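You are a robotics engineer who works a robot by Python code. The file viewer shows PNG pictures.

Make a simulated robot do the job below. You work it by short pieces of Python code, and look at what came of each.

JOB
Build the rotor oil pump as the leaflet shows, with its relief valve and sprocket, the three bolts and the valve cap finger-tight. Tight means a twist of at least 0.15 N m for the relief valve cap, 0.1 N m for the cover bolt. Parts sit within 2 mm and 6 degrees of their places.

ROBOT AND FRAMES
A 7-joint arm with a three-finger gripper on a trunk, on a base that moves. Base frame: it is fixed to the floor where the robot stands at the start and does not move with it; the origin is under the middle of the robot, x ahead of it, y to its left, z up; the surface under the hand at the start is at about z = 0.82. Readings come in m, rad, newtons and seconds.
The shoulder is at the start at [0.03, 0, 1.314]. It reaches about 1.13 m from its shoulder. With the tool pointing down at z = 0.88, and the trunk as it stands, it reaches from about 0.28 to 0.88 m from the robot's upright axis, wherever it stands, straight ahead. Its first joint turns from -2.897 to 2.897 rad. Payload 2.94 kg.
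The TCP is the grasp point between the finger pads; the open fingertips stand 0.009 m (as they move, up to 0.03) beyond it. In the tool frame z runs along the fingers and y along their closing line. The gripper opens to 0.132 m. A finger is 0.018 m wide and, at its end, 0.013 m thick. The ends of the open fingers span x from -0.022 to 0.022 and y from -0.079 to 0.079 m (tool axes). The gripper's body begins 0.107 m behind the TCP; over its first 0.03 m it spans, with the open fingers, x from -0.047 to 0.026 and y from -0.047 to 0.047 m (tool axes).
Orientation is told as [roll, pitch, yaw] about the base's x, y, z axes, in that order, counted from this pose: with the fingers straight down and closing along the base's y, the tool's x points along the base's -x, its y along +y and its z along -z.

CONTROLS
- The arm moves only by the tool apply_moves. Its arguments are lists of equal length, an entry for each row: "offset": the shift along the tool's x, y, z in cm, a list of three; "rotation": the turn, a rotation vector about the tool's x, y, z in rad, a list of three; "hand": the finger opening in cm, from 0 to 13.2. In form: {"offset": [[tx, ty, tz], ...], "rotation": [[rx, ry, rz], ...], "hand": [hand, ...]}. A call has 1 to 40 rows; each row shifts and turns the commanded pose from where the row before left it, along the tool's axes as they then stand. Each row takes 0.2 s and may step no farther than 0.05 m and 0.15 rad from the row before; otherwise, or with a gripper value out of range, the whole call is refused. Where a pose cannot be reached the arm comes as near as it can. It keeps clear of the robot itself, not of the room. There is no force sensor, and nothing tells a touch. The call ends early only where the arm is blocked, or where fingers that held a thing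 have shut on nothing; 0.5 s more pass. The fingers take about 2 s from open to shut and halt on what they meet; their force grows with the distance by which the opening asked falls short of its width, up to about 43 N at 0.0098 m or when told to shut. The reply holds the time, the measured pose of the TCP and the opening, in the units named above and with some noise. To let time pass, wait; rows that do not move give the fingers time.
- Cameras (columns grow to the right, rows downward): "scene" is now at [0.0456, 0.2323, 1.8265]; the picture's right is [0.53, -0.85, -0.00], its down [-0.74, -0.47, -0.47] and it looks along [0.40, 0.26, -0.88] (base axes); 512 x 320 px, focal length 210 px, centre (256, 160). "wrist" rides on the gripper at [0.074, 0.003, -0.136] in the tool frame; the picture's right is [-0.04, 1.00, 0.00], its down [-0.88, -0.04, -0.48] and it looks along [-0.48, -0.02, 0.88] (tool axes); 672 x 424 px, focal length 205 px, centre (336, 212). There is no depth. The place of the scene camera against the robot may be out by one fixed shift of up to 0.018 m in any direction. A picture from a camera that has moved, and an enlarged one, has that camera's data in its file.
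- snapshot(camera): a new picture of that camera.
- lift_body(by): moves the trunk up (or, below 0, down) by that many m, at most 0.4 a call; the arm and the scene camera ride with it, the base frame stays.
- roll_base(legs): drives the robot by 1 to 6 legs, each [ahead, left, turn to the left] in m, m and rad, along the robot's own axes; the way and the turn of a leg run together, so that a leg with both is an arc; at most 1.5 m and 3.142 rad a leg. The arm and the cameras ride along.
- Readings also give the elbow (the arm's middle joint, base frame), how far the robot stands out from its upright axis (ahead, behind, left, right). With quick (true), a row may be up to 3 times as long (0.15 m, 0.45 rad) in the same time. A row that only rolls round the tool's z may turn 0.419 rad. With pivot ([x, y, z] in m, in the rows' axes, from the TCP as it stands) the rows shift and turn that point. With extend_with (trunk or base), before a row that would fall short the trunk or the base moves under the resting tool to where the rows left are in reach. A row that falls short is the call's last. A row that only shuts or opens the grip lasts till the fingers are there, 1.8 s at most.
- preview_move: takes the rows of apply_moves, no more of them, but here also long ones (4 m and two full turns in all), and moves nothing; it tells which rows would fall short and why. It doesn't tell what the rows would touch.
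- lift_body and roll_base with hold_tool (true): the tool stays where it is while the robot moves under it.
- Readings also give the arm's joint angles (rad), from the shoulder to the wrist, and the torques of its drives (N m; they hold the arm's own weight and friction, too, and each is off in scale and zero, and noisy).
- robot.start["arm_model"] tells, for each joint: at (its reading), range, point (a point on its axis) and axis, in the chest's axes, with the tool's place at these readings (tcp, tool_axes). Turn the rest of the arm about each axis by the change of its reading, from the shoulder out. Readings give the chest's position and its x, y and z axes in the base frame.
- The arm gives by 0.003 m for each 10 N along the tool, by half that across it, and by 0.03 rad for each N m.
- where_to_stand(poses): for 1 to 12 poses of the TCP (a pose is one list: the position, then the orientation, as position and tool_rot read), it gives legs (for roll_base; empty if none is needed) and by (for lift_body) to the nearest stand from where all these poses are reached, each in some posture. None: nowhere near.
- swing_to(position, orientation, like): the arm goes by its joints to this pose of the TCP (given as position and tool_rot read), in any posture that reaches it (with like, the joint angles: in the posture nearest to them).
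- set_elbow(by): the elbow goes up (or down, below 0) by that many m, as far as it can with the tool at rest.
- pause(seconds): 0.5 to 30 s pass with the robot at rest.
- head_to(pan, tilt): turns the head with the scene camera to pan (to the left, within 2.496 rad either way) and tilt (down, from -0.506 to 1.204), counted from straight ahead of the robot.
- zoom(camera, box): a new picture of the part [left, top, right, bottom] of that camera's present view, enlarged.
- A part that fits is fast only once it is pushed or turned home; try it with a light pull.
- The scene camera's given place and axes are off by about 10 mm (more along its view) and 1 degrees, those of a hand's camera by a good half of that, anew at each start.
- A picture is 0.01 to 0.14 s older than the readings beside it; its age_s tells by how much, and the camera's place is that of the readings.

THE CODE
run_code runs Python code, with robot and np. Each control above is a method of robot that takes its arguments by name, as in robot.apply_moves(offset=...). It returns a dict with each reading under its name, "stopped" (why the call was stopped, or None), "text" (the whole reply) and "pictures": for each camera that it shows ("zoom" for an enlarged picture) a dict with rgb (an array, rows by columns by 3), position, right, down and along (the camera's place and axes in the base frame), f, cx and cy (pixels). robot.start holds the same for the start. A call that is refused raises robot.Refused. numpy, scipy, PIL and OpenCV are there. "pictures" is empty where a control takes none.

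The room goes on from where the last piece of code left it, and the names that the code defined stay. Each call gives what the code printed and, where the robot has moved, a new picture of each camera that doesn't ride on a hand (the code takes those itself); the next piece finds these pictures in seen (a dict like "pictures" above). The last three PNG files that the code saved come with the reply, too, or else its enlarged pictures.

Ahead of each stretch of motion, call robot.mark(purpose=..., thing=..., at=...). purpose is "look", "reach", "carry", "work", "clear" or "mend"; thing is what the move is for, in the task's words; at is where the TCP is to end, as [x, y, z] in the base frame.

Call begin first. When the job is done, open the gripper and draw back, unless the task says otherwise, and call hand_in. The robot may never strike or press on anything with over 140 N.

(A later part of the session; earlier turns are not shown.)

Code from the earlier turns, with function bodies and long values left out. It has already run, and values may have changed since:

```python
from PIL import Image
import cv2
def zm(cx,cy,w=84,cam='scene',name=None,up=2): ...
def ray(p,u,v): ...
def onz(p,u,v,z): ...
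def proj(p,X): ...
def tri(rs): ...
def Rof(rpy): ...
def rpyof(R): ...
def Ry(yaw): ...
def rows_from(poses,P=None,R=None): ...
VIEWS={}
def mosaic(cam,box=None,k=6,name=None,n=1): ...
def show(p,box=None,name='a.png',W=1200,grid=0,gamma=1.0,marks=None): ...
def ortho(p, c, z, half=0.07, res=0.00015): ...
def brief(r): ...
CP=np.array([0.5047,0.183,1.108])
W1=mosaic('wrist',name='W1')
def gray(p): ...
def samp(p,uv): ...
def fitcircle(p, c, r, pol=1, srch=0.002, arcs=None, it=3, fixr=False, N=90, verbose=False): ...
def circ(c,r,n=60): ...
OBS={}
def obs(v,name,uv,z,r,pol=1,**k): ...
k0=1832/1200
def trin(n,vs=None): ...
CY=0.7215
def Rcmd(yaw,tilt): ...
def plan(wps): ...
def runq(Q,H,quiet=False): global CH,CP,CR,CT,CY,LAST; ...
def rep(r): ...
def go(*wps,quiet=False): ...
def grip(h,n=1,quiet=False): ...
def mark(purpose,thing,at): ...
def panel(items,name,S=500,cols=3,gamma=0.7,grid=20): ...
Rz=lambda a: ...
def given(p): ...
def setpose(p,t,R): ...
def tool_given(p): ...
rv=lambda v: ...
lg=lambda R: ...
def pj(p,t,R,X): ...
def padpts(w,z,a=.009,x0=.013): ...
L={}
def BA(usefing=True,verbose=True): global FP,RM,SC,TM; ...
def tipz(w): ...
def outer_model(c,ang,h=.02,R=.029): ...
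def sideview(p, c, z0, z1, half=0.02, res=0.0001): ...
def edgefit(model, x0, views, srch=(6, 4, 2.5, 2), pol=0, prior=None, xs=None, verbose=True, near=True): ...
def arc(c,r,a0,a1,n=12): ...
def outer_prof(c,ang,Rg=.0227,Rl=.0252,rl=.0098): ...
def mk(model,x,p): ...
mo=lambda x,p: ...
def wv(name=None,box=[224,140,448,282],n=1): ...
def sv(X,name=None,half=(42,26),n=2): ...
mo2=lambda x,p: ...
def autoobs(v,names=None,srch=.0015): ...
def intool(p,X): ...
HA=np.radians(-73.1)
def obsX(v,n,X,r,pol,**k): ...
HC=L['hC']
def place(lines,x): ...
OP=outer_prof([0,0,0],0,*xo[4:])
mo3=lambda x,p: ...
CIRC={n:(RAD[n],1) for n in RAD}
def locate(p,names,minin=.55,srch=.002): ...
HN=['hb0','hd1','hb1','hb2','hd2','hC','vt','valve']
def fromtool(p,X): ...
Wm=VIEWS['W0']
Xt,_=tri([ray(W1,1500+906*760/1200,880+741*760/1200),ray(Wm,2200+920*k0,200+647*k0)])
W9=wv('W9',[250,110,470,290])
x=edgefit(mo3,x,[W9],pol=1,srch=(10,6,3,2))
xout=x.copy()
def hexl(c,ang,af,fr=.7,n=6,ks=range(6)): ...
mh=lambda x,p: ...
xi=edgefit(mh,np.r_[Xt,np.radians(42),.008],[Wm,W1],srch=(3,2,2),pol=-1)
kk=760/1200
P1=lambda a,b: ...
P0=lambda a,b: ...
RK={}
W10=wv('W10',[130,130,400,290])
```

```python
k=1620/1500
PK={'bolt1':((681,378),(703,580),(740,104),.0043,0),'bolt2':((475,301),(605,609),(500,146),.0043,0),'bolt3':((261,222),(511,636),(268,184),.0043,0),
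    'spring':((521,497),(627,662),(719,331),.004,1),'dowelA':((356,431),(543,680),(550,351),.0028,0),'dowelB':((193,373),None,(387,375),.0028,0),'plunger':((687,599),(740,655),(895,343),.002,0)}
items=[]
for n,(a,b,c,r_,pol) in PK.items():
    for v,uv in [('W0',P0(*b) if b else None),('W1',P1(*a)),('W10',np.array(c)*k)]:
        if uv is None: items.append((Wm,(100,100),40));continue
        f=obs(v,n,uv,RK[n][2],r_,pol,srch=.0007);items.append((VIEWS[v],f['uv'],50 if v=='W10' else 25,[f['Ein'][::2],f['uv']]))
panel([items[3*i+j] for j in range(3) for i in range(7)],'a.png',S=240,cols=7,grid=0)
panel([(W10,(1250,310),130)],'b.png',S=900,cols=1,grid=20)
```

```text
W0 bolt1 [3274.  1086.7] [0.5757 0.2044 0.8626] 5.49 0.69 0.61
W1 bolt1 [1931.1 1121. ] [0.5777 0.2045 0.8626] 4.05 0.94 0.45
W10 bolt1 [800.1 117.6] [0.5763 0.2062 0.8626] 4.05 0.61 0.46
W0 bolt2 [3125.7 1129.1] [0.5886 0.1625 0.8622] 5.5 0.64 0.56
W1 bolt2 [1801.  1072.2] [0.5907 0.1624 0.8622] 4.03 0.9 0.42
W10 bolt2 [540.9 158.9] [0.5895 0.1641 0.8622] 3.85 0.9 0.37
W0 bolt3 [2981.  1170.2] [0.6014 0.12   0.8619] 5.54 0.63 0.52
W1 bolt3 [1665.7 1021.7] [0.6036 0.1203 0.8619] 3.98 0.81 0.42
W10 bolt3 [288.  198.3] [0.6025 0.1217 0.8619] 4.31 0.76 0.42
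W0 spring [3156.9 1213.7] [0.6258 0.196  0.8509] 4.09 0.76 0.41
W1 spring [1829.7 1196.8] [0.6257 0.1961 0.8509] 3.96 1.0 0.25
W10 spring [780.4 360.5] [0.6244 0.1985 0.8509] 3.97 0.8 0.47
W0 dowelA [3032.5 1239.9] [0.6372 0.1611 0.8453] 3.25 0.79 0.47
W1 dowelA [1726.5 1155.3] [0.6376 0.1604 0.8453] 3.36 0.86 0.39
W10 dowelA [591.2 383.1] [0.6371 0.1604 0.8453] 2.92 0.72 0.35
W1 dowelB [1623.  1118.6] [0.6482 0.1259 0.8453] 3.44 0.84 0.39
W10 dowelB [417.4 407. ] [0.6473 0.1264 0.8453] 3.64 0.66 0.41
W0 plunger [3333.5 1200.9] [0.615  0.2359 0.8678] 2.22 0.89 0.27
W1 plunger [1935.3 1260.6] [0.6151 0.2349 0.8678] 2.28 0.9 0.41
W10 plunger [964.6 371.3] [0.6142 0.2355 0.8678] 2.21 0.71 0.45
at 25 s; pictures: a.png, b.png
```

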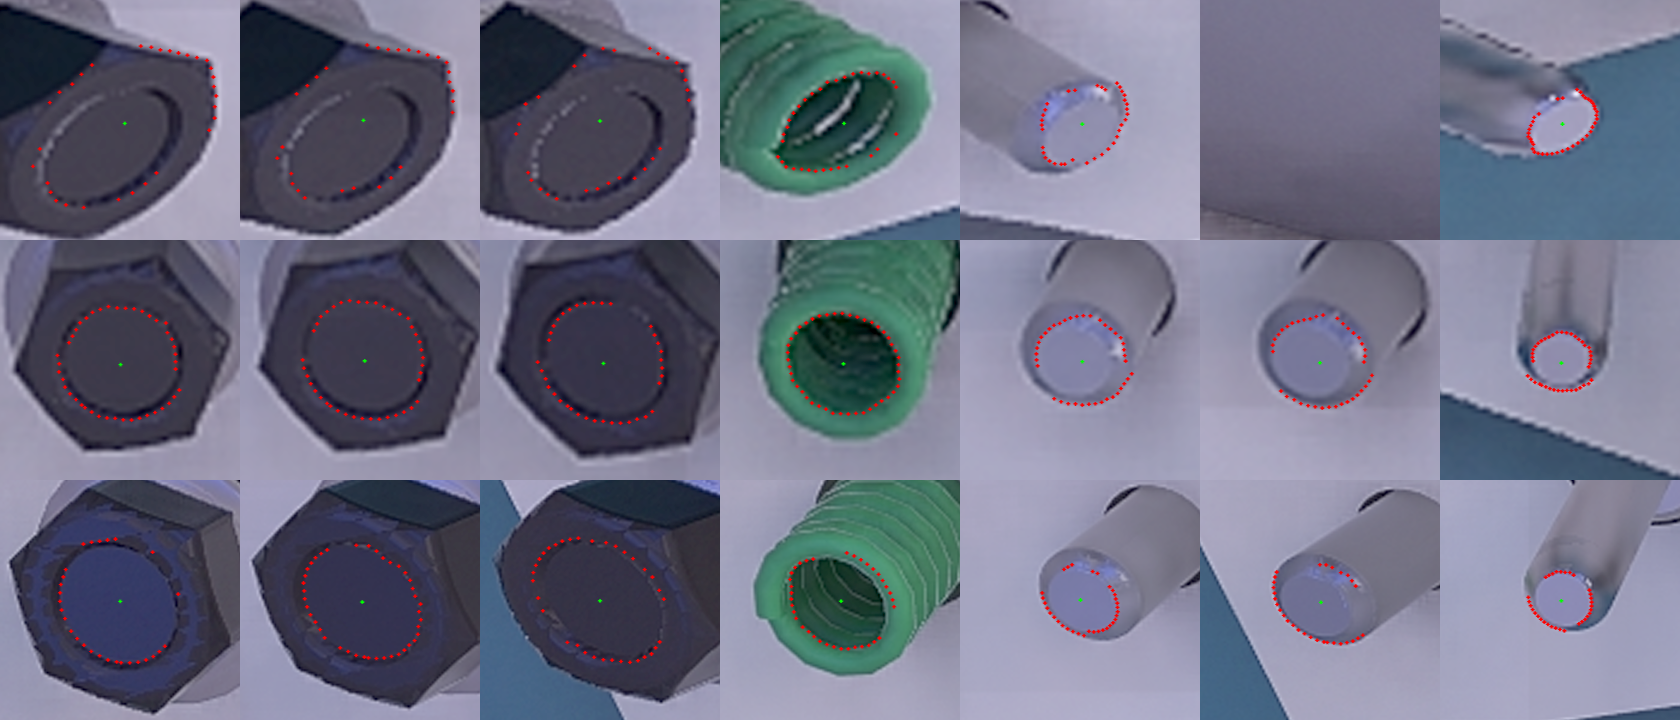

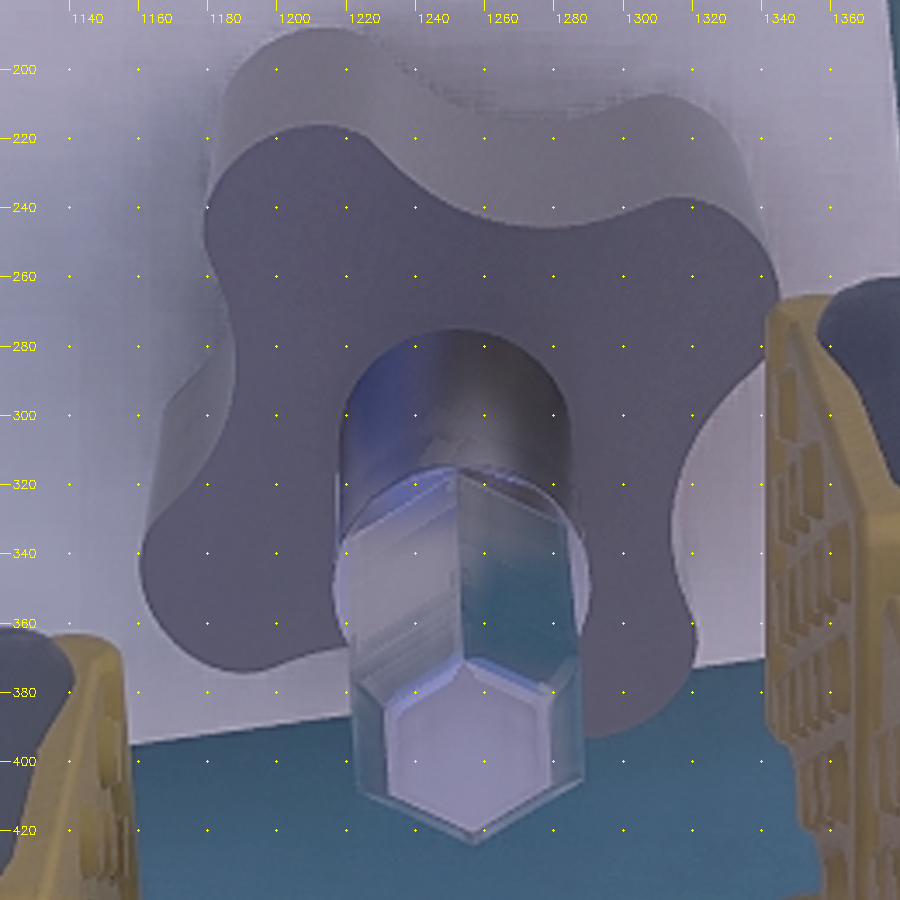

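```python
fix={('W0','bolt1'):(108,144),('W0','bolt2'):(108,141),('W0','bolt3'):(114,141),('W1','bolt1'):(120,122),('W1','bolt2'):(123,119),('W1','bolt3'):(122,121),('W10','bolt1'):(119,123),('W10','bolt2'):(118,120),('W10','bolt3'):(116,121),
('W0','spring'):(126,126),('W10','spring'):(118,123),('W0','dowelA'):(125,132),('W1','dowelA'):(110,125),('W10','dowelA'):(118,123),('W1','dowelB'):(107,128),('W10','dowelB'):(114,125),('W0','plunger'):(123,124),('W1','plunger'):(122,119),('W10','plunger'):(121,121)}
for (v,n),q in fix.items():
    h=50 if v=='W10' else 25;OBS[(v,n)]=np.floor(OBS[(v,n)])-h+np.array(q)*2*h/240
OBS[('W10','hex')]=np.array([1255,397.5]);OBS[('W1','hex')]=np.array([2073,1351.]);OBS[('W0','hex')]=np.array([3604,1189.5])
autoobs('W4');autoobs('W9');obsX('W9','hC',HC,.05,-1);obsX('W9','vt',L['vt'],.016,-1)
BA();HC=L['hC']
for n in list(PK)+['hex','hC','hc']: print(n,L[n])
print(intool(W10,L['hex'])*1e3,(W10['tool'][0]-CP)*1e3)
zt=L['hex'][2]-.045
for z in (.850,.852,.854): f=fitcircle(W10,[L['hex'][0],L['hex'][1],z],.006,0,.001,arcs=[(120,260)]);print(f['c'],f['r'],f['inl'])
for z in (.874,.876,.878): f=fitcircle(W10,[L['hex'][0],L['hex'][1],z],.006,-1,.001,arcs=[(80,300)]);print(f['c'],f['r'],f['inl'])
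Image.fromarray(np.hstack([ortho(p,L['hex'],.852,.025,.0001) for p in(W10,W1,Wm)])).save('a.png')
```

```text
W4 [('cb0', 4.55, [0.55, -0.85]), ('cb1', 4.55, [0.5, -0.71]), ('cb2', 4.55, [0.36, -0.85]), ('cd1', 4.24, [0.6, -0.75]), ('cd2', 4.25, [0.42, -0.9]), ('cc', 6.25, [0.51, -0.85])]
W9 [('hb1', 4.2, [-0.04, 0.03]), ('hb2', 4.23, [0.01, 0.03]), ('hd1', 4.11, [-0.02, 0.0]), ('hd2', 4.13, [0.01, -0.01]), ('hc', 6.15, [-0.01, -0.02]), ('valve', 7.16, [0.02, 0.02])]
W9 hC [529.5 465.6] [0.4088 0.4978 0.8732] 49.95 0.78 0.16
W9 vt [1039.6  327.4] [0.3775 0.574  0.8707] 16.01 1.0 0.19
cost 66.39260567671418 mount [-1.26 -2.7   5.94 -4.15 11.36 -2.33] +- [0.25 0.16 0.72 0.8  0.89 0.77]
scene [ 7.1  5.8  7.6 -1.9 14.6 11.4 -4.  -0.3 -9.9] fing [-0.01 -0.13 -0.34  2.5  -1.24 -0.18 18.23]
S0 [ 0.02 -0.01 -0.22 -0.06  0.3   0.01] 0.1
S1 [-0.06 -0.01  0.18 -0.08 -0.16 -0.09] 0.12
S6 [ 0.03 -0.    0.01 -0.01 -0.14 -0.04] 0.04
W0 [ 0.23  0.4   0.67  0.53  0.7  -1.01] 1.75
W1 [-0.04 -0.45 -0.18 -1.05  0.15  0.22] 1.11
W10 [ 0.89 -1.4  -0.24 -0.8  -0.55  0.15] 0.47
W2 [ 0.1   0.06 -0.07  0.61  0.57 -0.2 ] 0.07
W3 [-0.16 -0.08  0.37  0.6  -1.29  0.38] 0.09
W4 [-0.37  0.69 -0.29 -0.27 -0.12  1.12] 0.11
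W6 [-0.48 -0.45  0.48  0.15  0.02 -0.43] 0.15
W9 [ 0.14  0.15  0.08 -0.19 -0.84  0.83] 0.13
fW1 [[0.4, 1.5], [-1.5, -0.4], [-0.1, 1.4], [0.2, -0.4], [0.3, 1.2], [0.1, -3.2], [-0.0, -1.0], [2.4, 0.6], [2.0, -2.9], [2.4, 2.2], [-1.6, -0.2], [-2.4, 0.7]]
fW2 [[-1.2, 1.1], [-0.7, -0.7], [-0.6, 1.9], [-0.7, -1.5], [-0.4, 1.9], [-0.4, -2.8], [0.4, -2.8], [-0.1, 0.7], [0.5, -1.0], [-0.1, 1.8], [-0.6, 0.3], [-0.2, 1.6]]
bolt1 [0.5776 0.2047 0.8622]
bolt2 [0.5904 0.1625 0.8621]
bolt3 [0.6035 0.1204 0.8622]
spring [0.6258 0.1967 0.8505]
dowelA [0.6372 0.16   0.8476]
dowelB [0.6478 0.1257 0.8471]
plunger [0.6143 0.2344 0.8695]
hex [0.5998 0.282  0.898 ]
hC [0.4084 0.4977 0.8735]
hc [0.4094 0.4944 0.8626]
[-0.0733  0.9046 37.5752] [ 0.3635 -0.9698 -0.4726]
[0.5999 0.2822 0.85  ] 0.0059827068440496 0.7142857142857143
[0.5984 0.2824 0.852 ] 0.004990331481000499 0.6571428571428571
[0.601  0.2823 0.854 ] 0.006096869108373982 1.0
[0.6006 0.2822 0.874 ] 0.006134282236204711 0.4727272727272727
[0.6006 0.2823 0.876 ] 0.00609613810034032 0.8909090909090909
[0.5999 0.2821 0.878 ] 0.006032573175237356 0.8727272727272727
at 25 s; pictures: a.png
```

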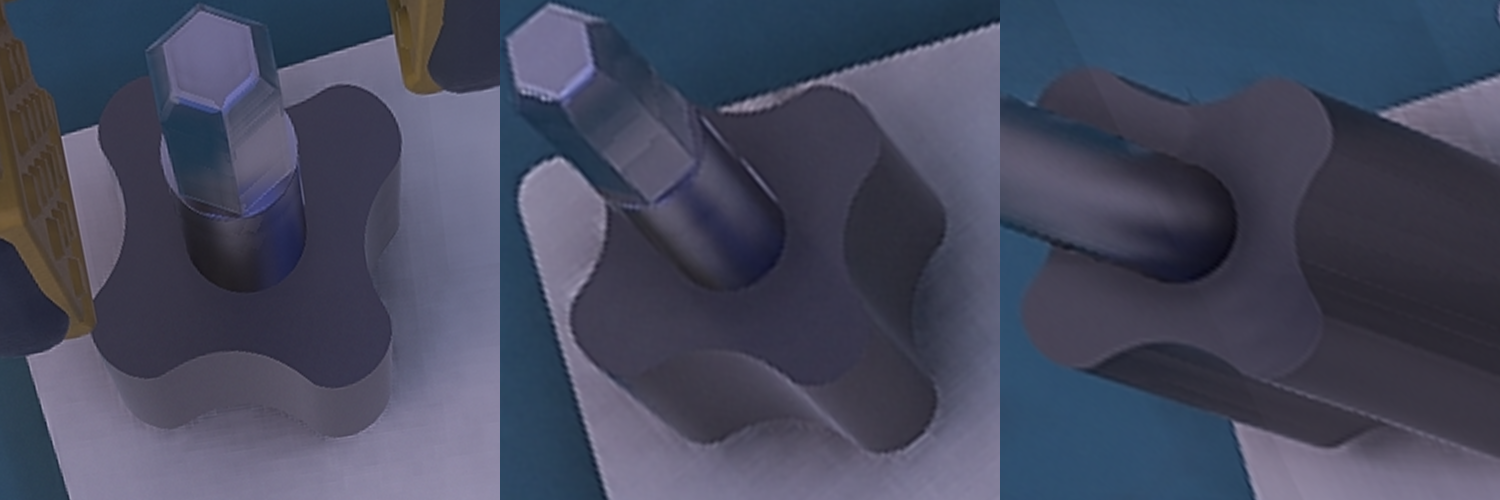

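```python
def inner_prof(cl=.0005,n=120):
    t=np.linspace(0,2*np.pi,n);R_,e=.02455,.0034
    z=R_*np.exp(1j*t)+e*np.exp(5j*t);dz=1j*R_*np.exp(1j*t)+5j*e*np.exp(5j*t);q=z+1j*dz/np.abs(dz)*(.00907+cl)
    return np.c_[q.real,q.imag,0*t]
mi=lambda x,p:place([inner_prof(x[4])],[*x[:4],0,0])
xin=edgefit(mi,[.5999,.2821,.857,np.radians(41),.0005],[W10,W1,Wm],srch=(4,3,2));print(np.degrees(xin[3]))
panel([(p,proj(p,xin[:3]),h,[mk(mi,xin,p)]) for p,h in[(W10,120),(W1,70),(Wm,80)]],'b.png',grid=0)
go(dict(p=CP+[0,0,-.0272],v=.04))
W11=wv('W11',[160,120,400,250])
for n in('bolt1','bolt2','bolt3'): CIRC[n]=(.0039,0)
panel([(W11,proj(W11,L['hex']-[0,0,.02]),220,[mk(mi,xin,W11),proj(W11,L['hex'])])],'a.png',S=900,cols=1,grid=50)
```

```text
fit [0.59971, 0.2821, 0.85771, 0.73236, 0.0004] inl 0.88 med 0.23
41.96119923118338
t 26.1 cmd [0.5996 0.2821 0.9088] 0.19 dpos mm [-1.  -0.2  0.3] drot mrad [-4.  4.  3.] w 0.0259 tq [-0.15, -30.77, -23.61, -10.33, 0.11, -0.48, -0.16] j7 0.23
pic tool [0.5988 0.2827 0.9087] -cmd [-0.89  0.57 -0.15] [-2.   5.8  2. ] tilt [-2.   5.8  2. ]
at 26 s; pictures: scene, b.png, a.png
```

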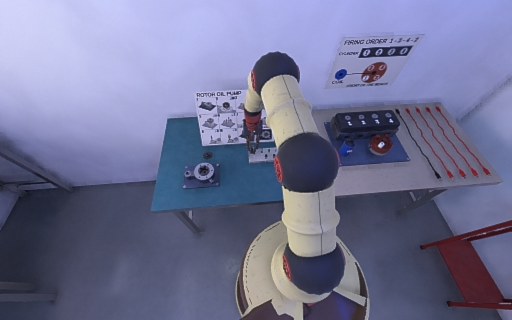

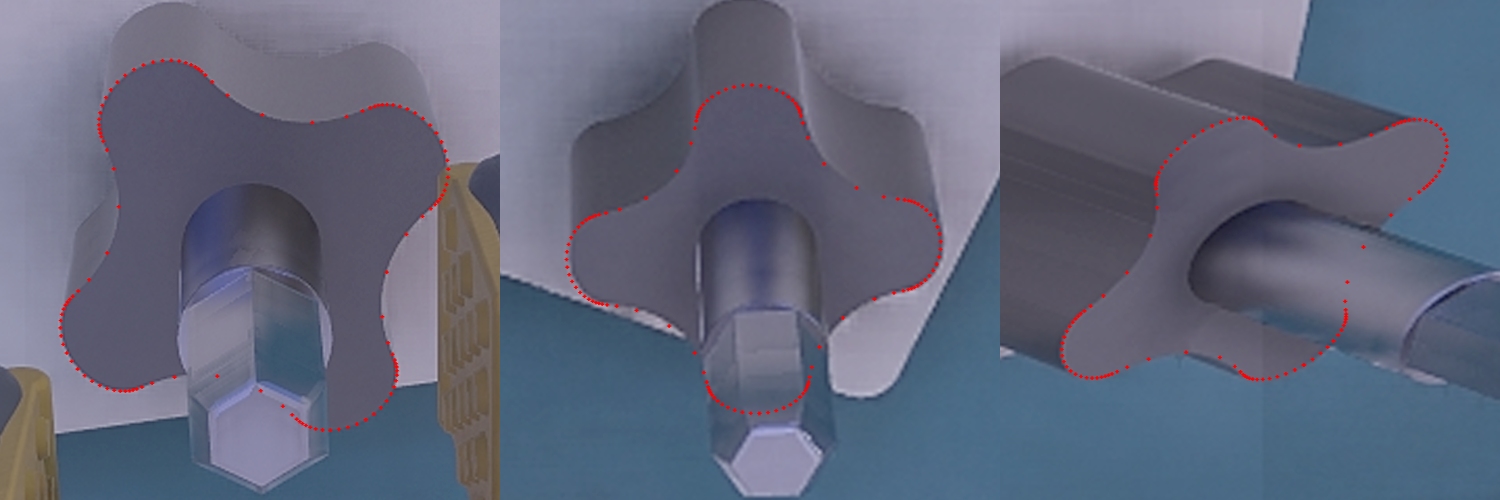

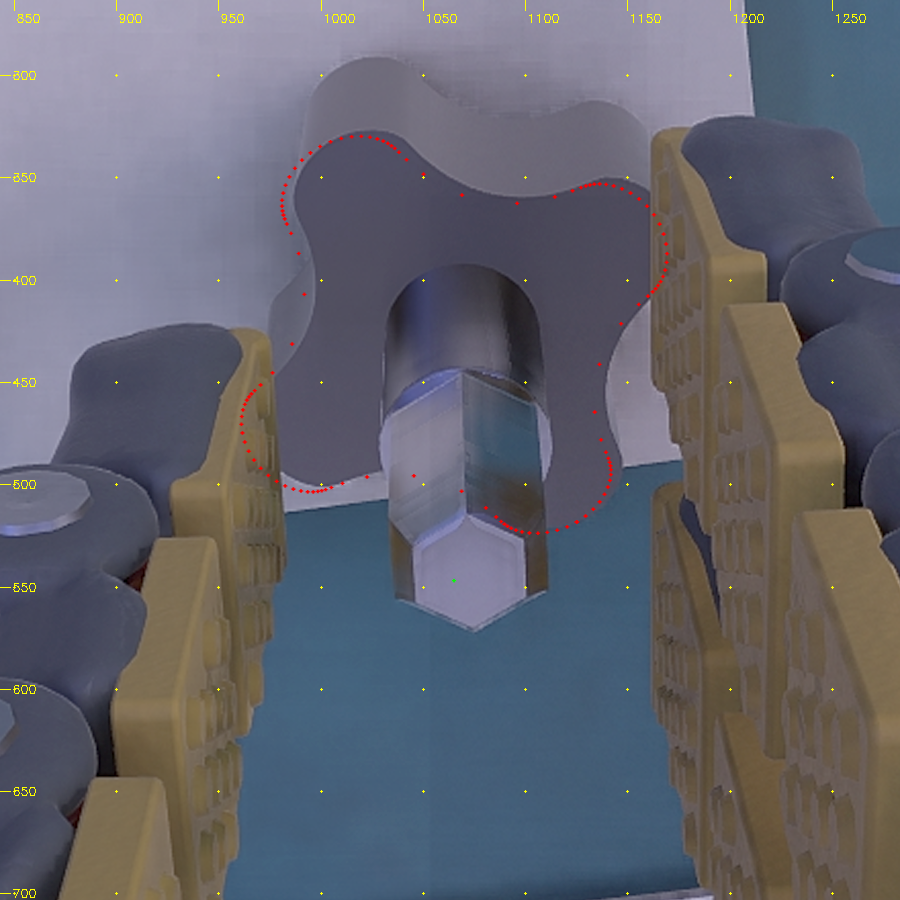

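```python
grip(0.2,2)
W12=wv('W12',[280,150,392,240])
IP=inner_prof(xin[4],400);d=np.r_[0,np.cumsum(np.linalg.norm(np.diff(IP,axis=0),axis=1))];IP=np.stack([np.interp(np.linspace(0,d[-1],90),d,IP[:,i]) for i in range(3)],-1)
IM=[IP]+hexl([0,0,.0403],0,.0068)
mi3=lambda x,p:place(IM,x)
x=edgefit(mi3,np.r_[xin[:4],0,0],[W12],srch=(8,5,3,2));print(intool(W12,x[:3])*1e3,np.degrees(x[3:]))
panel([(W12,proj(W12,L['hex']-[0,0,.02]),200,[mk(mi3,x,W12)])],'a.png',S=900,cols=1,grid=50)
```

```text
t 27.5 cmd [0.5996 0.2821 0.9088] 0.19 dpos mm [-1.4 -0.7  0.3] drot mrad [-6.  4.  3.] w 0.0072 tq [-1.45, -31.21, -23.88, -10.36, 0.16, -0.34, -0.06] j7 0.234
pic tool [0.5983 0.2822 0.9087] -cmd [-1.32  0.04 -0.08] [-3.8  6.   2.2] tilt [-3.8  6.   2.2]
fit [0.59784, 0.28241, 0.86114, 0.76558, 0.01646, -0.01288] inl 0.33 med 0.27
[ 0.1158  0.4712 47.5783] [43.8646  0.9431 -0.7379]
at 28 s; pictures: scene, a.png
```

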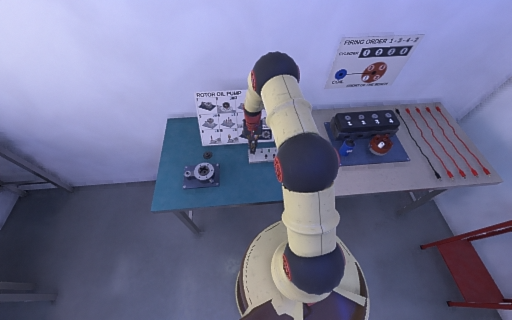

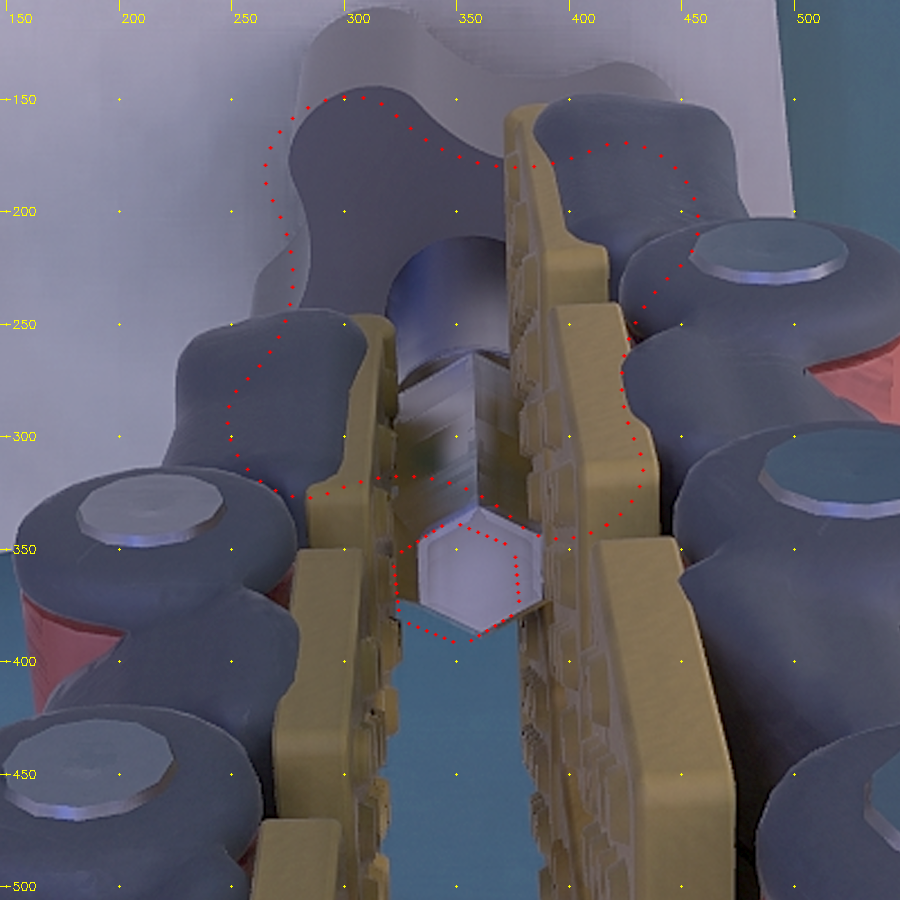

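```python
SH=HC+.0034*np.array([np.cos(HA),np.sin(HA),0]);yw=1.328
xt=np.array([0,.0014,.051]);T=SH-Ry(yw)@[xt[0],xt[1],0]
mark('carry','inner rotor',[T[0],T[1],.933])
go(dict(p=[CP[0],CP[1],.935],v=.04),dict(p=[CP[0],CP[1],.995],v=.08,ov=.2),dict(p=[T[0],T[1],.995],yaw=yw,v=.15,ov=.45),dict(p=[T[0],T[1],.963],v=.04,ov=.3))
W13=wv('W13',[230,100,450,290]);locate(W13,HN)
show(W13,name='a.png',gamma=.7,grid=100,marks=[proj(W13,np.array(list(L.values())))])
S13=sv(HC+[0,0,.02]);locate(S13,HN);show(S13,name='b.png',gamma=.7)
```

```text
t 32.2 cmd [0.4108 0.4941 0.963 ] 1.328 dpos mm [-0.6 -1.3  0.8] drot mrad [-5. -1. -4.] w 0.0072 tq [-1.09, -29.89, -24.42, -10.8, -0.08, -0.43, -0.04] j7 -0.435
pic tool [0.4107 0.4938 0.962 ] -cmd [-0.05 -0.3  -1.02] [-5.9  0.3 -4.2] tilt [-5.9  0.3 -4.2]
locate [('hb0', 1.0), ('hd1', 1.0), ('hb2', 1.0), ('hd2', 1.0)] corr [ 0.56 -0.33  0.99 -0.14 -0.32  0.28] maxres 0.13
  tool [0.4113 0.4934 0.963 ] -cmd [ 0.52 -0.63 -0.04] tilt [-6.  -0.  -3.9]
locate [('hb0', 1.0), ('hd1', 1.0), ('hb2', 1.0), ('hd2', 1.0), ('hC', 0.88), ('vt', 1.0), ('valve', 1.0)] corr [ 0.03  0.02 -0.02 -0.06 -0.09  0.06] maxres 0.1
at 32 s; pictures: scene, a.png, b.png
```

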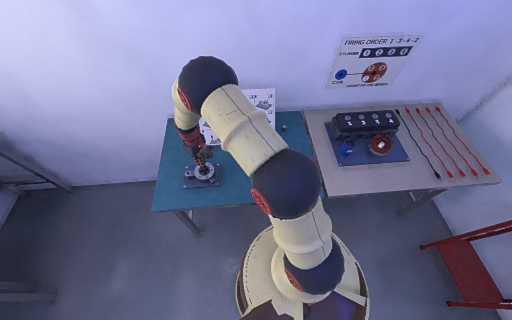

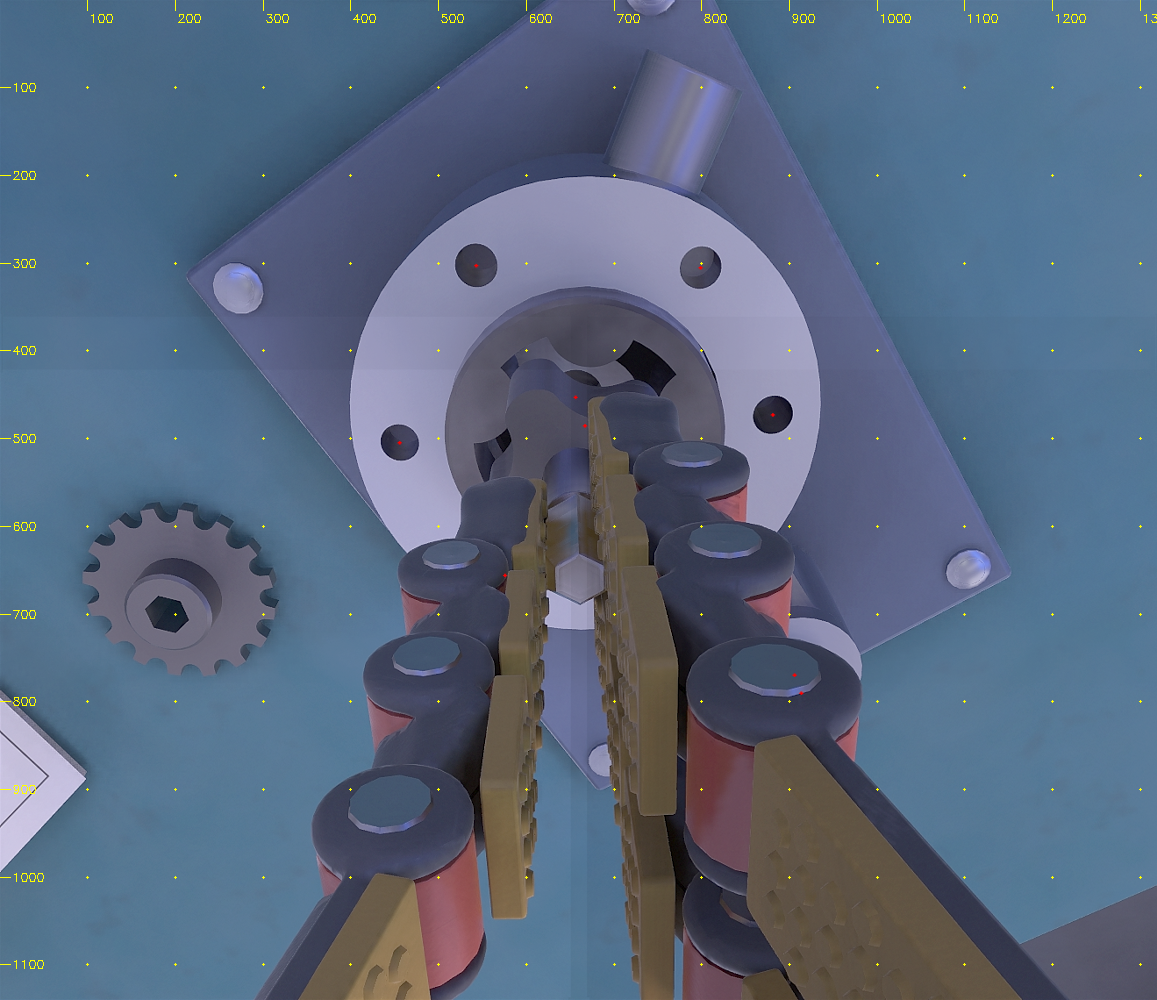

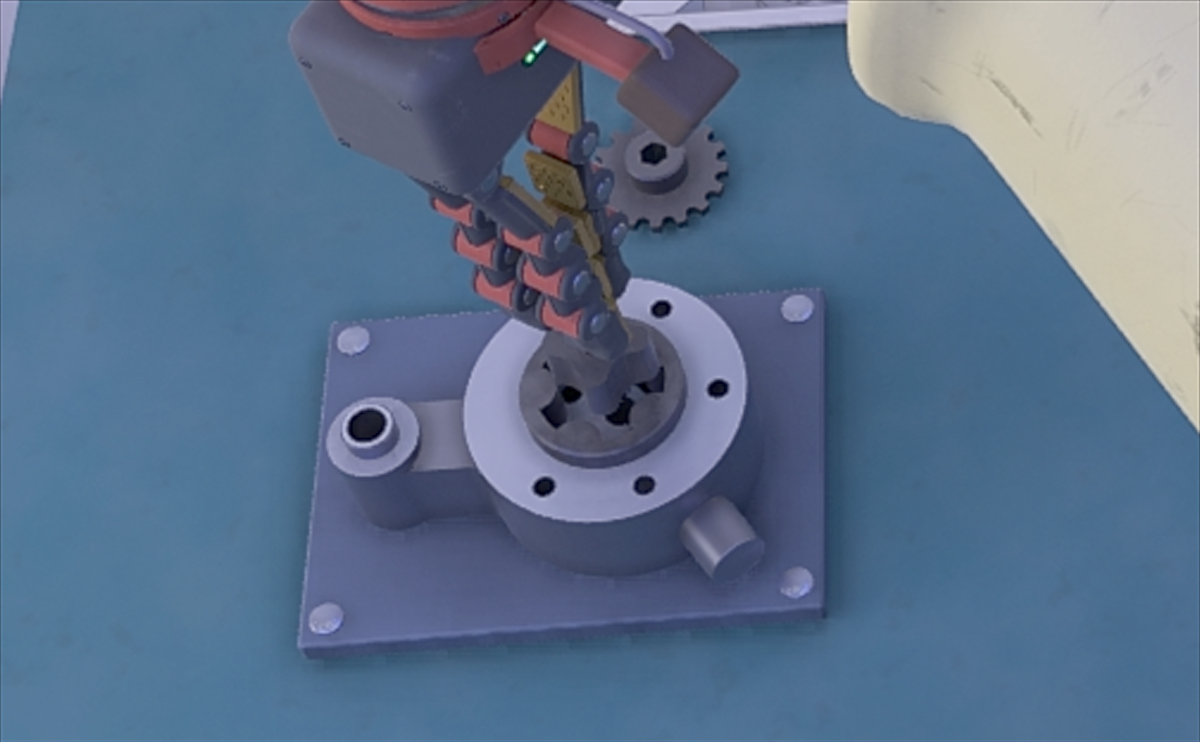

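```python
from matplotlib.path import Path as MP
def clip_lines(lines,x,p,poly,minn=3):
    out=[];P_=MP(poly)
    for m,mw in zip(lines,place(lines,x)):
        ok=P_.contains_points(proj(p,mw));idx=np.where(ok)[0]
        for g in np.split(idx,np.where(np.diff(idx)>1)[0]+1):
            if len(g)>=minn: out.append(m[g])
    return out
IPf=inner_prof(xin[4],400);d=np.r_[0,np.cumsum(np.linalg.norm(np.diff(IPf,axis=0),axis=1))];IPf=np.stack([np.interp(np.linspace(0,d[-1],200),d,IPf[:,i]) for i in range(3)],-1)
x0=np.r_[fromtool(W12,xt),xin[3],0,0]
top=clip_lines([IPf],x0,W12,[(250,100),(366,100),(366,238),(250,243)])
bot=clip_lines([IPf-[0,0,.02]],x0,W12,[(270,90),(450,90),(450,143),(345,143),(340,135),(270,130)])
hx=clip_lines(hexl([0,0,.0403],0,.0066),x0,W12,[(300,350),(378,350),(378,420),(300,420)])
sh=[arc([0,0,0],.006,np.radians(135),np.radians(225),12)]
IM=top+bot+hx+sh;mi3=lambda x,p:place(IM,x)
pr=[.002,.002,.00015,.03,.02,.02]
x12=edgefit(mi3,x0,[W12],srch=(5,3,2),prior=pr);print(intool(W12,x12[:3])*1e3,np.degrees(x12[3:]),intool(W12,place([np.array([[0,0,-.02],[0,0,.0403]])],x12)[0])*1e3)
x13=edgefit(mi3,np.r_[fromtool(W13,intool(W12,x12[:3])),x12[3]+1.132,0,0],[W13],srch=(5,3,2),prior=pr);print(intool(W13,x13[:3])*1e3,np.degrees(x13[3:]),intool(W13,place([np.array([[0,0,-.02],[0,0,.0403]])],x13)[0])*1e3)
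print('off',(place([np.array([[0,0,0],[0,0,-.02],[0,0,-.034]])],x13)[0]-SH)*1e3)
xo0=np.r_[HC+[0,0,.0088],xout[3],0,0]
OV=clip_lines(OP,xo0,W13,[(520,530),(520,350),(800,350),(800,440),(740,425),(660,425),(640,400),(590,400),(570,480),(570,530)])
xo13=edgefit(lambda x,p:place(OV,x),xo0,[W13],srch=(4,3,2),prior=[.002,.002,.0001,.03,.001,.001]);print((xo13[:3]-HC)*1e3,np.degrees(xo13[3]))
panel([(W12,proj(W12,x12[:3]+[0,0,.01]),160,[mk(mi3,x12,W12)]),(W13,proj(W13,x13[:3]+[0,0,.01]),160,[mk(mi3,x13,W13),mk(lambda x,p:place(OV,x),xo13,W13)]),(S13,proj(S13,x13[:3]-[0,0,.015]),45,[proj(S13,m) for m in place([IP,IP-[0,0,.02]],x13)])],'a.png',S=600,grid=0,gamma=.6)
```

```text
Traceback (most recent call last):
  File "code38", line 1, in <module>
    from matplotlib.path import Path as MP
ModuleNotFoundError: No module named 'matplotlib'
at 32 s; pictures: none, as the robot has not moved
```

```python
def clip_lines(lines,x,p,poly,minn=3):
    out=[];P_=np.array(poly,np.float32)
    for m,mw in zip(lines,place(lines,x)):
        ok=np.array([cv2.pointPolygonTest(P_,(float(u),float(v)),False)>0 for u,v in proj(p,mw)]);idx=np.where(ok)[0]
        for g in np.split(idx,np.where(np.diff(idx)>1)[0]+1):
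            if len(g)>=minn: out.append(m[g])
    return out
IPf=inner_prof(xin[4],400);d=np.r_[0,np.cumsum(np.linalg.norm(np.diff(IPf,axis=0),axis=1))];IPf=np.stack([np.interp(np.linspace(0,d[-1],200),d,IPf[:,i]) for i in range(3)],-1)
x0=np.r_[fromtool(W12,xt),xin[3],0,0]
top=clip_lines([IPf],x0,W12,[(250,100),(366,100),(366,238),(250,243)])
bot=clip_lines([IPf-[0,0,.02]],x0,W12,[(270,90),(450,90),(450,143),(345,143),(340,135),(270,130)])
hx=clip_lines(hexl([0,0,.0403],0,.0066),x0,W12,[(300,350),(378,350),(378,420),(300,420)])
sh=[arc([0,0,0],.006,np.radians(135),np.radians(225),12)]
IM=top+bot+hx+sh;mi3=lambda x,p:place(IM,x)
pr=[.002,.002,.00015,.03,.02,.02]
x12=edgefit(mi3,x0,[W12],srch=(5,3,2),prior=pr);print(intool(W12,x12[:3])*1e3,np.degrees(x12[3:]),intool(W12,place([np.array([[0,0,-.02],[0,0,.0403]])],x12)[0])*1e3)
x13=edgefit(mi3,np.r_[fromtool(W13,intool(W12,x12[:3])),x12[3]+1.132,0,0],[W13],srch=(5,3,2),prior=pr);print(intool(W13,x13[:3])*1e3,np.degrees(x13[3:]),intool(W13,place([np.array([[0,0,-.02],[0,0,.0403]])],x13)[0])*1e3)
print('off',(place([np.array([[0,0,0],[0,0,-.02],[0,0,-.034]])],x13)[0]-SH)*1e3)
xo0=np.r_[HC+[0,0,.0088],xout[3],0,0]
OV=clip_lines(OP,xo0,W13,[(520,530),(520,350),(800,350),(800,440),(740,425),(660,425),(640,400),(590,400),(570,480),(570,530)])
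xo13=edgefit(lambda x,p:place(OV,x),xo0,[W13],srch=(4,3,2),prior=[.002,.002,.0001,.03,.001,.001]);print((xo13[:3]-HC)*1e3,np.degrees(xo13[3]))
panel([(W12,proj(W12,x12[:3]+[0,0,.01]),160,[mk(mi3,x12,W12)]),(W13,proj(W13,x13[:3]+[0,0,.01]),160,[mk(mi3,x13,W13),mk(lambda x,p:place(OV,x),xo13,W13)]),(S13,proj(S13,x13[:3]-[0,0,.015]),45,[proj(S13,m) for m in place([IP,IP-[0,0,.02]],x13)])],'a.png',S=600,grid=0,gamma=.6)
```

```text
fit [0.59834, 0.28335, 0.85773, 0.70937, 0.00379, -0.004] inl 0.96 med 0.16
[-0.5732  1.3067 50.9906] [40.6441  0.217  -0.2293] [[-0.7987  1.4174 70.989 ]
 [-0.1186  1.0837 10.6937]]
fit [0.41014, 0.49399, 0.91201, 1.83756, 1e-05, 0.00717] inl 0.96 med 0.21
[-0.5482  1.322  50.9516] [105.2845   0.0003   0.4108] [[-0.63    1.4907 70.9507]
 [-0.3834  0.9821 10.6534]]
off [[ 0.7271 -0.4226 38.4836]
 [ 0.5837 -0.4225 18.4841]
 [ 0.4833 -0.4224  4.4845]]
fit [0.40877, 0.49786, 0.88232, -1.27139, 0.0, 2e-05] inl 1.0 med 0.19
[0.3385 0.1991 8.7899] -72.84542943700605
at 32 s; pictures: a.png
```

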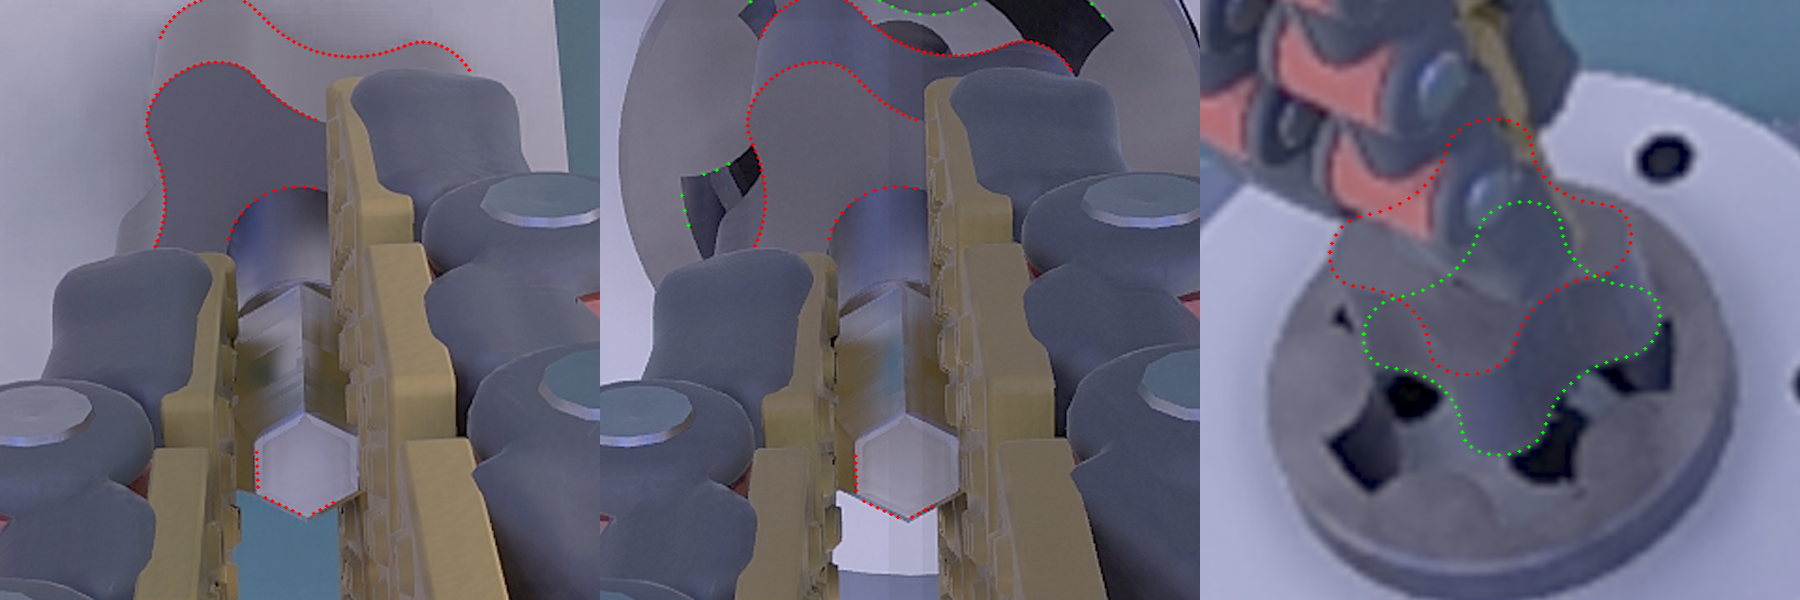

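```python
xt=intool(W13,x13[:3])
def chk_inner(name):
    W=wv(name,[280,120,392,250]);locate(W,HN)
    x=edgefit(mi3,np.r_[fromtool(W,xt),x13[3]+CY-1.328,0,0],[W],srch=(5,3,2),prior=pr);print('intool',intool(W,x[:3])*1e3,np.degrees(x[3:]))
    print('off',(place([np.array([[0,0,0],[0,0,-.02],[0,0,-.034]])],x)[0]-SH)*1e3)
    panel([(W,proj(W,x[:3]),200,[mk(mi3,x,W)])],'a.png',S=700,cols=1,grid=0,gamma=.6);return x
go(dict(p=CP+[-.00045,.0005,-.0075],yaw=CY+.034,T=.8));x=chk_inner('W14')
```

```text
t 33.3 cmd [0.4103 0.4946 0.9555] 1.362 dpos mm [-1.1 -0.7  0.7] drot mrad [-4.  1.  1.] w 0.0072 tq [-1.36, -30.54, -23.87, -10.21, 0.0, -0.46, -0.08] j7 -0.476
pic tool [0.4099 0.4945 0.9559] -cmd [-0.42 -0.09  0.36] [-3.5 -0.6  1.8] tilt [-3.5 -0.6  1.8]
locate [('hb0', 1.0), ('hd1', 1.0), ('hb2', 1.0), ('hd2', 1.0), ('hC', 0.68)] corr [ 0.3  -0.5   0.14 -0.18  0.33 -1.29] maxres 0.49
  tool [0.4102 0.494  0.956 ] -cmd [-0.12 -0.58  0.5 ] tilt [-3.7 -0.3  0.5]
fit [0.40904, 0.4946, 0.90508, 1.87427, 0.00158, 0.00726] inl 0.91 med 0.19
intool [-0.5309  1.3249 50.9145] [107.3878   0.0904   0.4162]
off [[-0.3791  0.1849 31.5583]
 [-0.5243  0.2165 11.5588]
 [-0.626   0.2385 -2.4408]]
at 33 s; pictures: scene, a.png
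```

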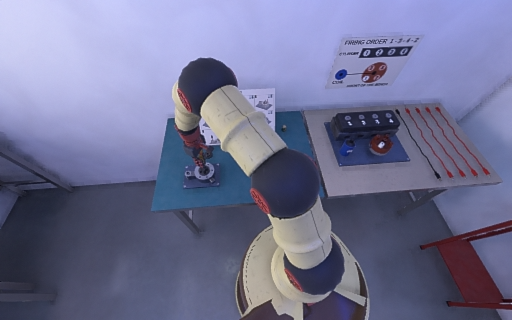

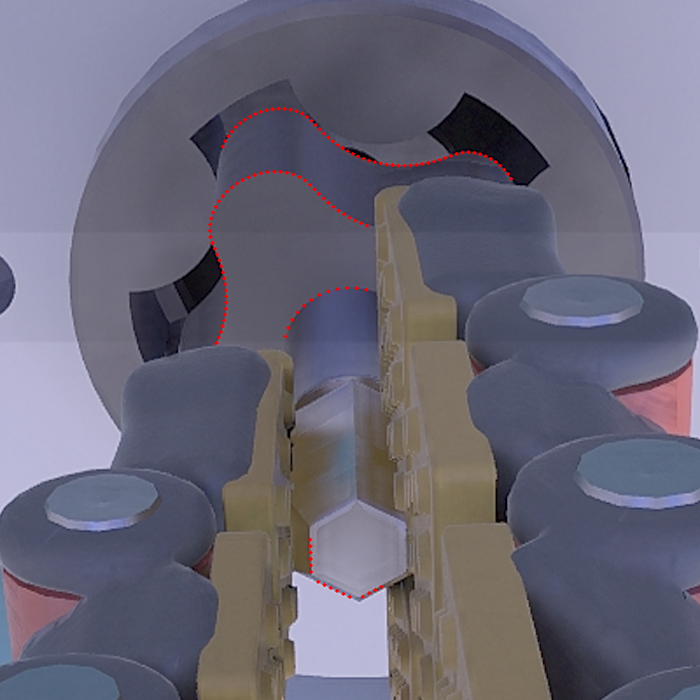

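```python
go(dict(p=CP+[.0007,0,-.0018],T=.5));x=chk_inner('W14')
```

```text
t 34.3 cmd [0.411  0.4946 0.9537] 1.362 dpos mm [-0.2 -1.6  1.9] drot mrad [-4.  1. -1.] w 0.0072 tq [-0.46, -30.57, -24.2, -10.46, -0.03, -0.48, -0.08] j7 -0.478
pic tool [0.4118 0.4944 0.9554] -cmd [ 0.78 -0.18  1.7 ] [-2.4  1.6 -1. ] tilt [-2.4  1.6 -1. ]
locate [('hb0', 1.0), ('hd1', 1.0), ('hb2', 1.0), ('hd2', 1.0)] corr [-0.75 -0.73 -1.04 -0.25 -0.03  0.61] maxres 0.12
  tool [0.4111 0.4937 0.9544] -cmd [ 0.03 -0.91  0.66] tilt [-2.6  1.5 -0.4]
fit [0.40978, 0.49434, 0.90345, 1.8748, 0.00316, 0.00929] inl 0.95 med 0.22
intool [-0.5394  1.3354 50.9161] [107.4182   0.1811   0.5325]
off [[ 0.3662 -0.0725 29.9232]
 [ 0.1803 -0.0093  9.9242]
 [ 0.0502  0.035  -4.0751]]
at 34 s; pictures: scene, a.png
```

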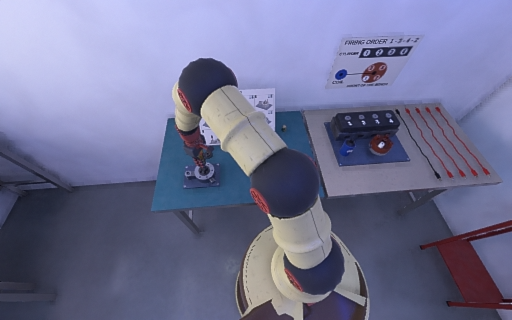

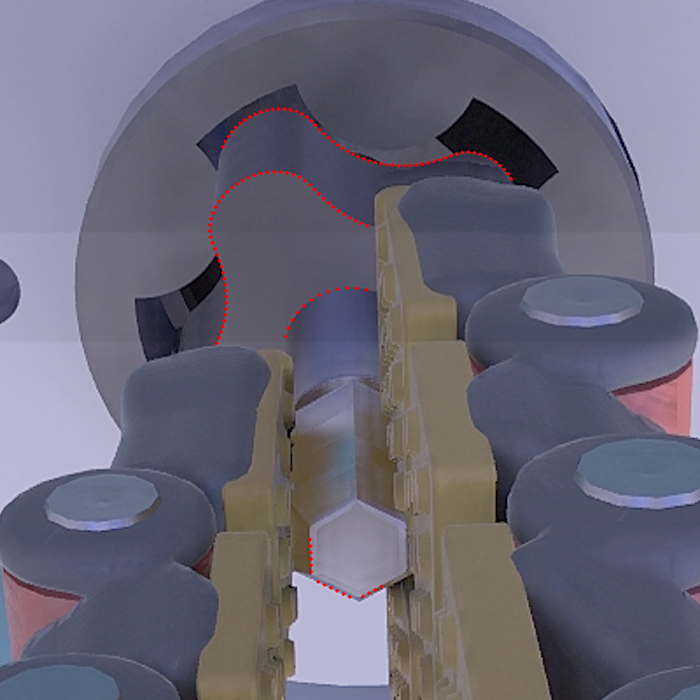

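```python
go(dict(p=CP+[0,0,-.006],T=.8));x=chk_inner('W14')
if x[2]-HC[2]<.0255:
    go(dict(p=CP+[-.0001,0,-.008],T=.8));x=chk_inner('W14')
    if x[2]-HC[2]<.0175:
        go(dict(p=CP+[0,0,-(x[2]-HC[2]-.0088)-.001],T=.8));x=chk_inner('W14')
```

```text
t 35.4 cmd [0.411  0.4946 0.9477] 1.362 dpos mm [-1.  -0.1  0.4] drot mrad [-4.  1. -1.] w 0.0072 tq [-1.29, -30.4, -24.38, -10.35, -0.07, -0.43, -0.06] j7 -0.478
pic tool [0.4108 0.4941 0.9484] -cmd [-0.2  -0.48  0.66] [-1.6  1.3 -0.8] tilt [-1.6  1.3 -0.8]
locate [('hb0', 1.0), ('hd1', 1.0), ('hb2', 1.0), ('hd2', 1.0), ('hC', 0.71)] corr [ 0.62 -0.4  -0.26 -0.22 -0.27  0.29] maxres 0.1
  tool [0.4114 0.4937 0.9481] -cmd [ 0.42 -0.88  0.4 ] tilt [-1.9  1.1 -0.5]
fit [0.41019, 0.4944, 0.89718, 1.86979, 0.00329, 0.00905] inl 0.8 med 0.24
intool [-0.5307  1.3366 50.9198] [107.1309   0.1883   0.5188]
off [[  0.7773  -0.0168  23.6538]
 [  0.5962   0.0489   3.6547]
 [  0.4694   0.095  -10.3446]]
t 36.4 cmd [0.4109 0.4946 0.9397] 1.362 dpos mm [-1.  -0.5  0.7] drot mrad [-6. -1. -1.] w 0.0072 tq [-1.39, -31.04, -24.28, -10.87, 0.18, -0.57, -0.1] j7 -0.471
pic tool [0.4103 0.4942 0.941 ] -cmd [-0.6  -0.37  1.26] [-5.3 -2.2  0.4] tilt [-5.3 -2.2  0.4]
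locate [('hb0', 1.0), ('hd1', 1.0), ('hb2', 1.0), ('hd2', 1.0), ('hC', 0.74)] corr [ 0.24  0.06 -0.49  0.07  0.31 -1.04] maxres 0.27
  tool [0.4106 0.4943 0.9405] -cmd [-0.36 -0.31  0.77] tilt [-5.3 -1.9 -0.7]
fit [0.40941, 0.49461, 0.88954, 1.87444, -0.00664, 0.00782] inl 0.59 med 0.21
intool [-0.3433  1.3516 50.9217] [107.3977  -0.3806   0.4478]
off [[ -0.0065   0.2019  16.019 ]
 [ -0.1629   0.069   -3.9799]
 [ -0.2723  -0.0239 -17.9792]]
t 37.3 cmd [0.4109 0.4946 0.9315] 1.362 dpos mm [-0.5 -2.3  1.2] drot mrad [-2.  0. -1.] w 0.0072 tq [0.47, -27.94, -22.43, -9.99, -0.02, -0.55, -0.09] j7 -0.48
pic tool [0.4097 0.4937 0.9338] -cmd [-1.24 -0.84  2.34] [-3.7  1.   0.5] tilt [-3.7  1.   0.5]
locate [('hb0', 1.0), ('hd1', 1.0), ('hb2', 1.0), ('hd2', 1.0), ('hC', 0.77)] corr [ 1.25 -0.08 -0.15 -0.06 -0.09 -0.53] maxres 0.11
  tool [0.4109 0.4937 0.9337] -cmd [ 0.01 -0.92  2.19] tilt [-3.7  0.9 -0. ]
fit [0.40963, 0.49405, 0.88275, 1.87811, -0.00772, 0.01047] inl 0.61 med 0.19
intool [-0.3108  1.3561 50.9214] [107.6075  -0.4426   0.6002]
off [[  0.2093  -0.3603   9.2237]
 [ -0.0002  -0.5148 -10.7747]
 [ -0.1468  -0.6229 -24.7735]]
at 37 s; pictures: scene, a.png
```

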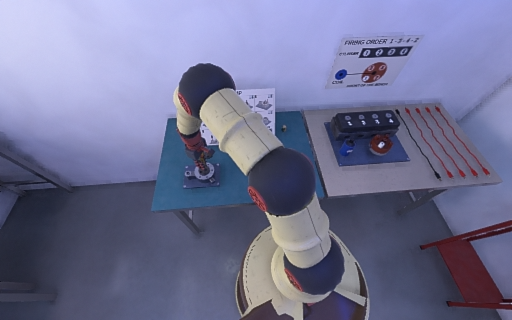

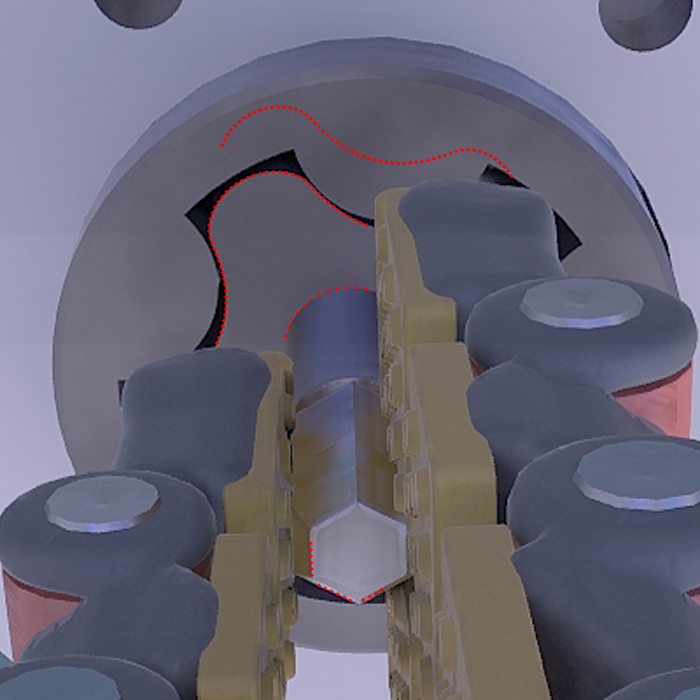

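```python
mark('clear','inner rotor',[CP[0],CP[1],.975])
go(dict(p=CP+[0,0,.0015],hand=2.0,T=.6),dict(p=[CP[0],CP[1],.975],v=.06))
W15=wv('W15',[230,110,420,250]);locate(W15,HN)
show(W15,name='a.png',gamma=.7,W=1000)
S15=sv(HC+[0,0,.02]);show(S15,name='b.png',gamma=.7,W=900)
Image.fromarray(np.hstack([sideview(VIEWS[v],L[n],.825,.875,.012,.0001) for v,n in [('W2','dowelA'),('W10','dowelA'),('W2','spring'),('W0','plunger'),('W3','bolt1'),('W3','bolt2')]])).save('c.png')
```

```text
t 39.7 cmd [0.4109 0.4946 0.975 ] 1.362 dpos mm [-0.3  0.9  1.3] drot mrad [-4.  1. -1.] w 0.0196 tq [-1.1, -27.3, -23.64, -10.65, -0.05, -0.29, -0.02] j7 -0.476
pic tool [0.4104 0.4955 0.9754] -cmd [-0.5   0.95  0.37] [-3.   0.6  0.5] tilt [-3.   0.6  0.5]
locate [('hb0', 1.0), ('hd1', 1.0), ('hb2', 1.0), ('hd2', 1.0), ('hC', 0.58)] corr [ 0.14 -0.64  0.38 -0.26  0.11 -0.54] maxres 0.62
  tool [0.4106 0.4949 0.9758] -cmd [-0.36  0.31  0.75] tilt [-3.3  0.8 -0.1]
at 40 s; pictures: scene, a.png, b.png, c.png
```

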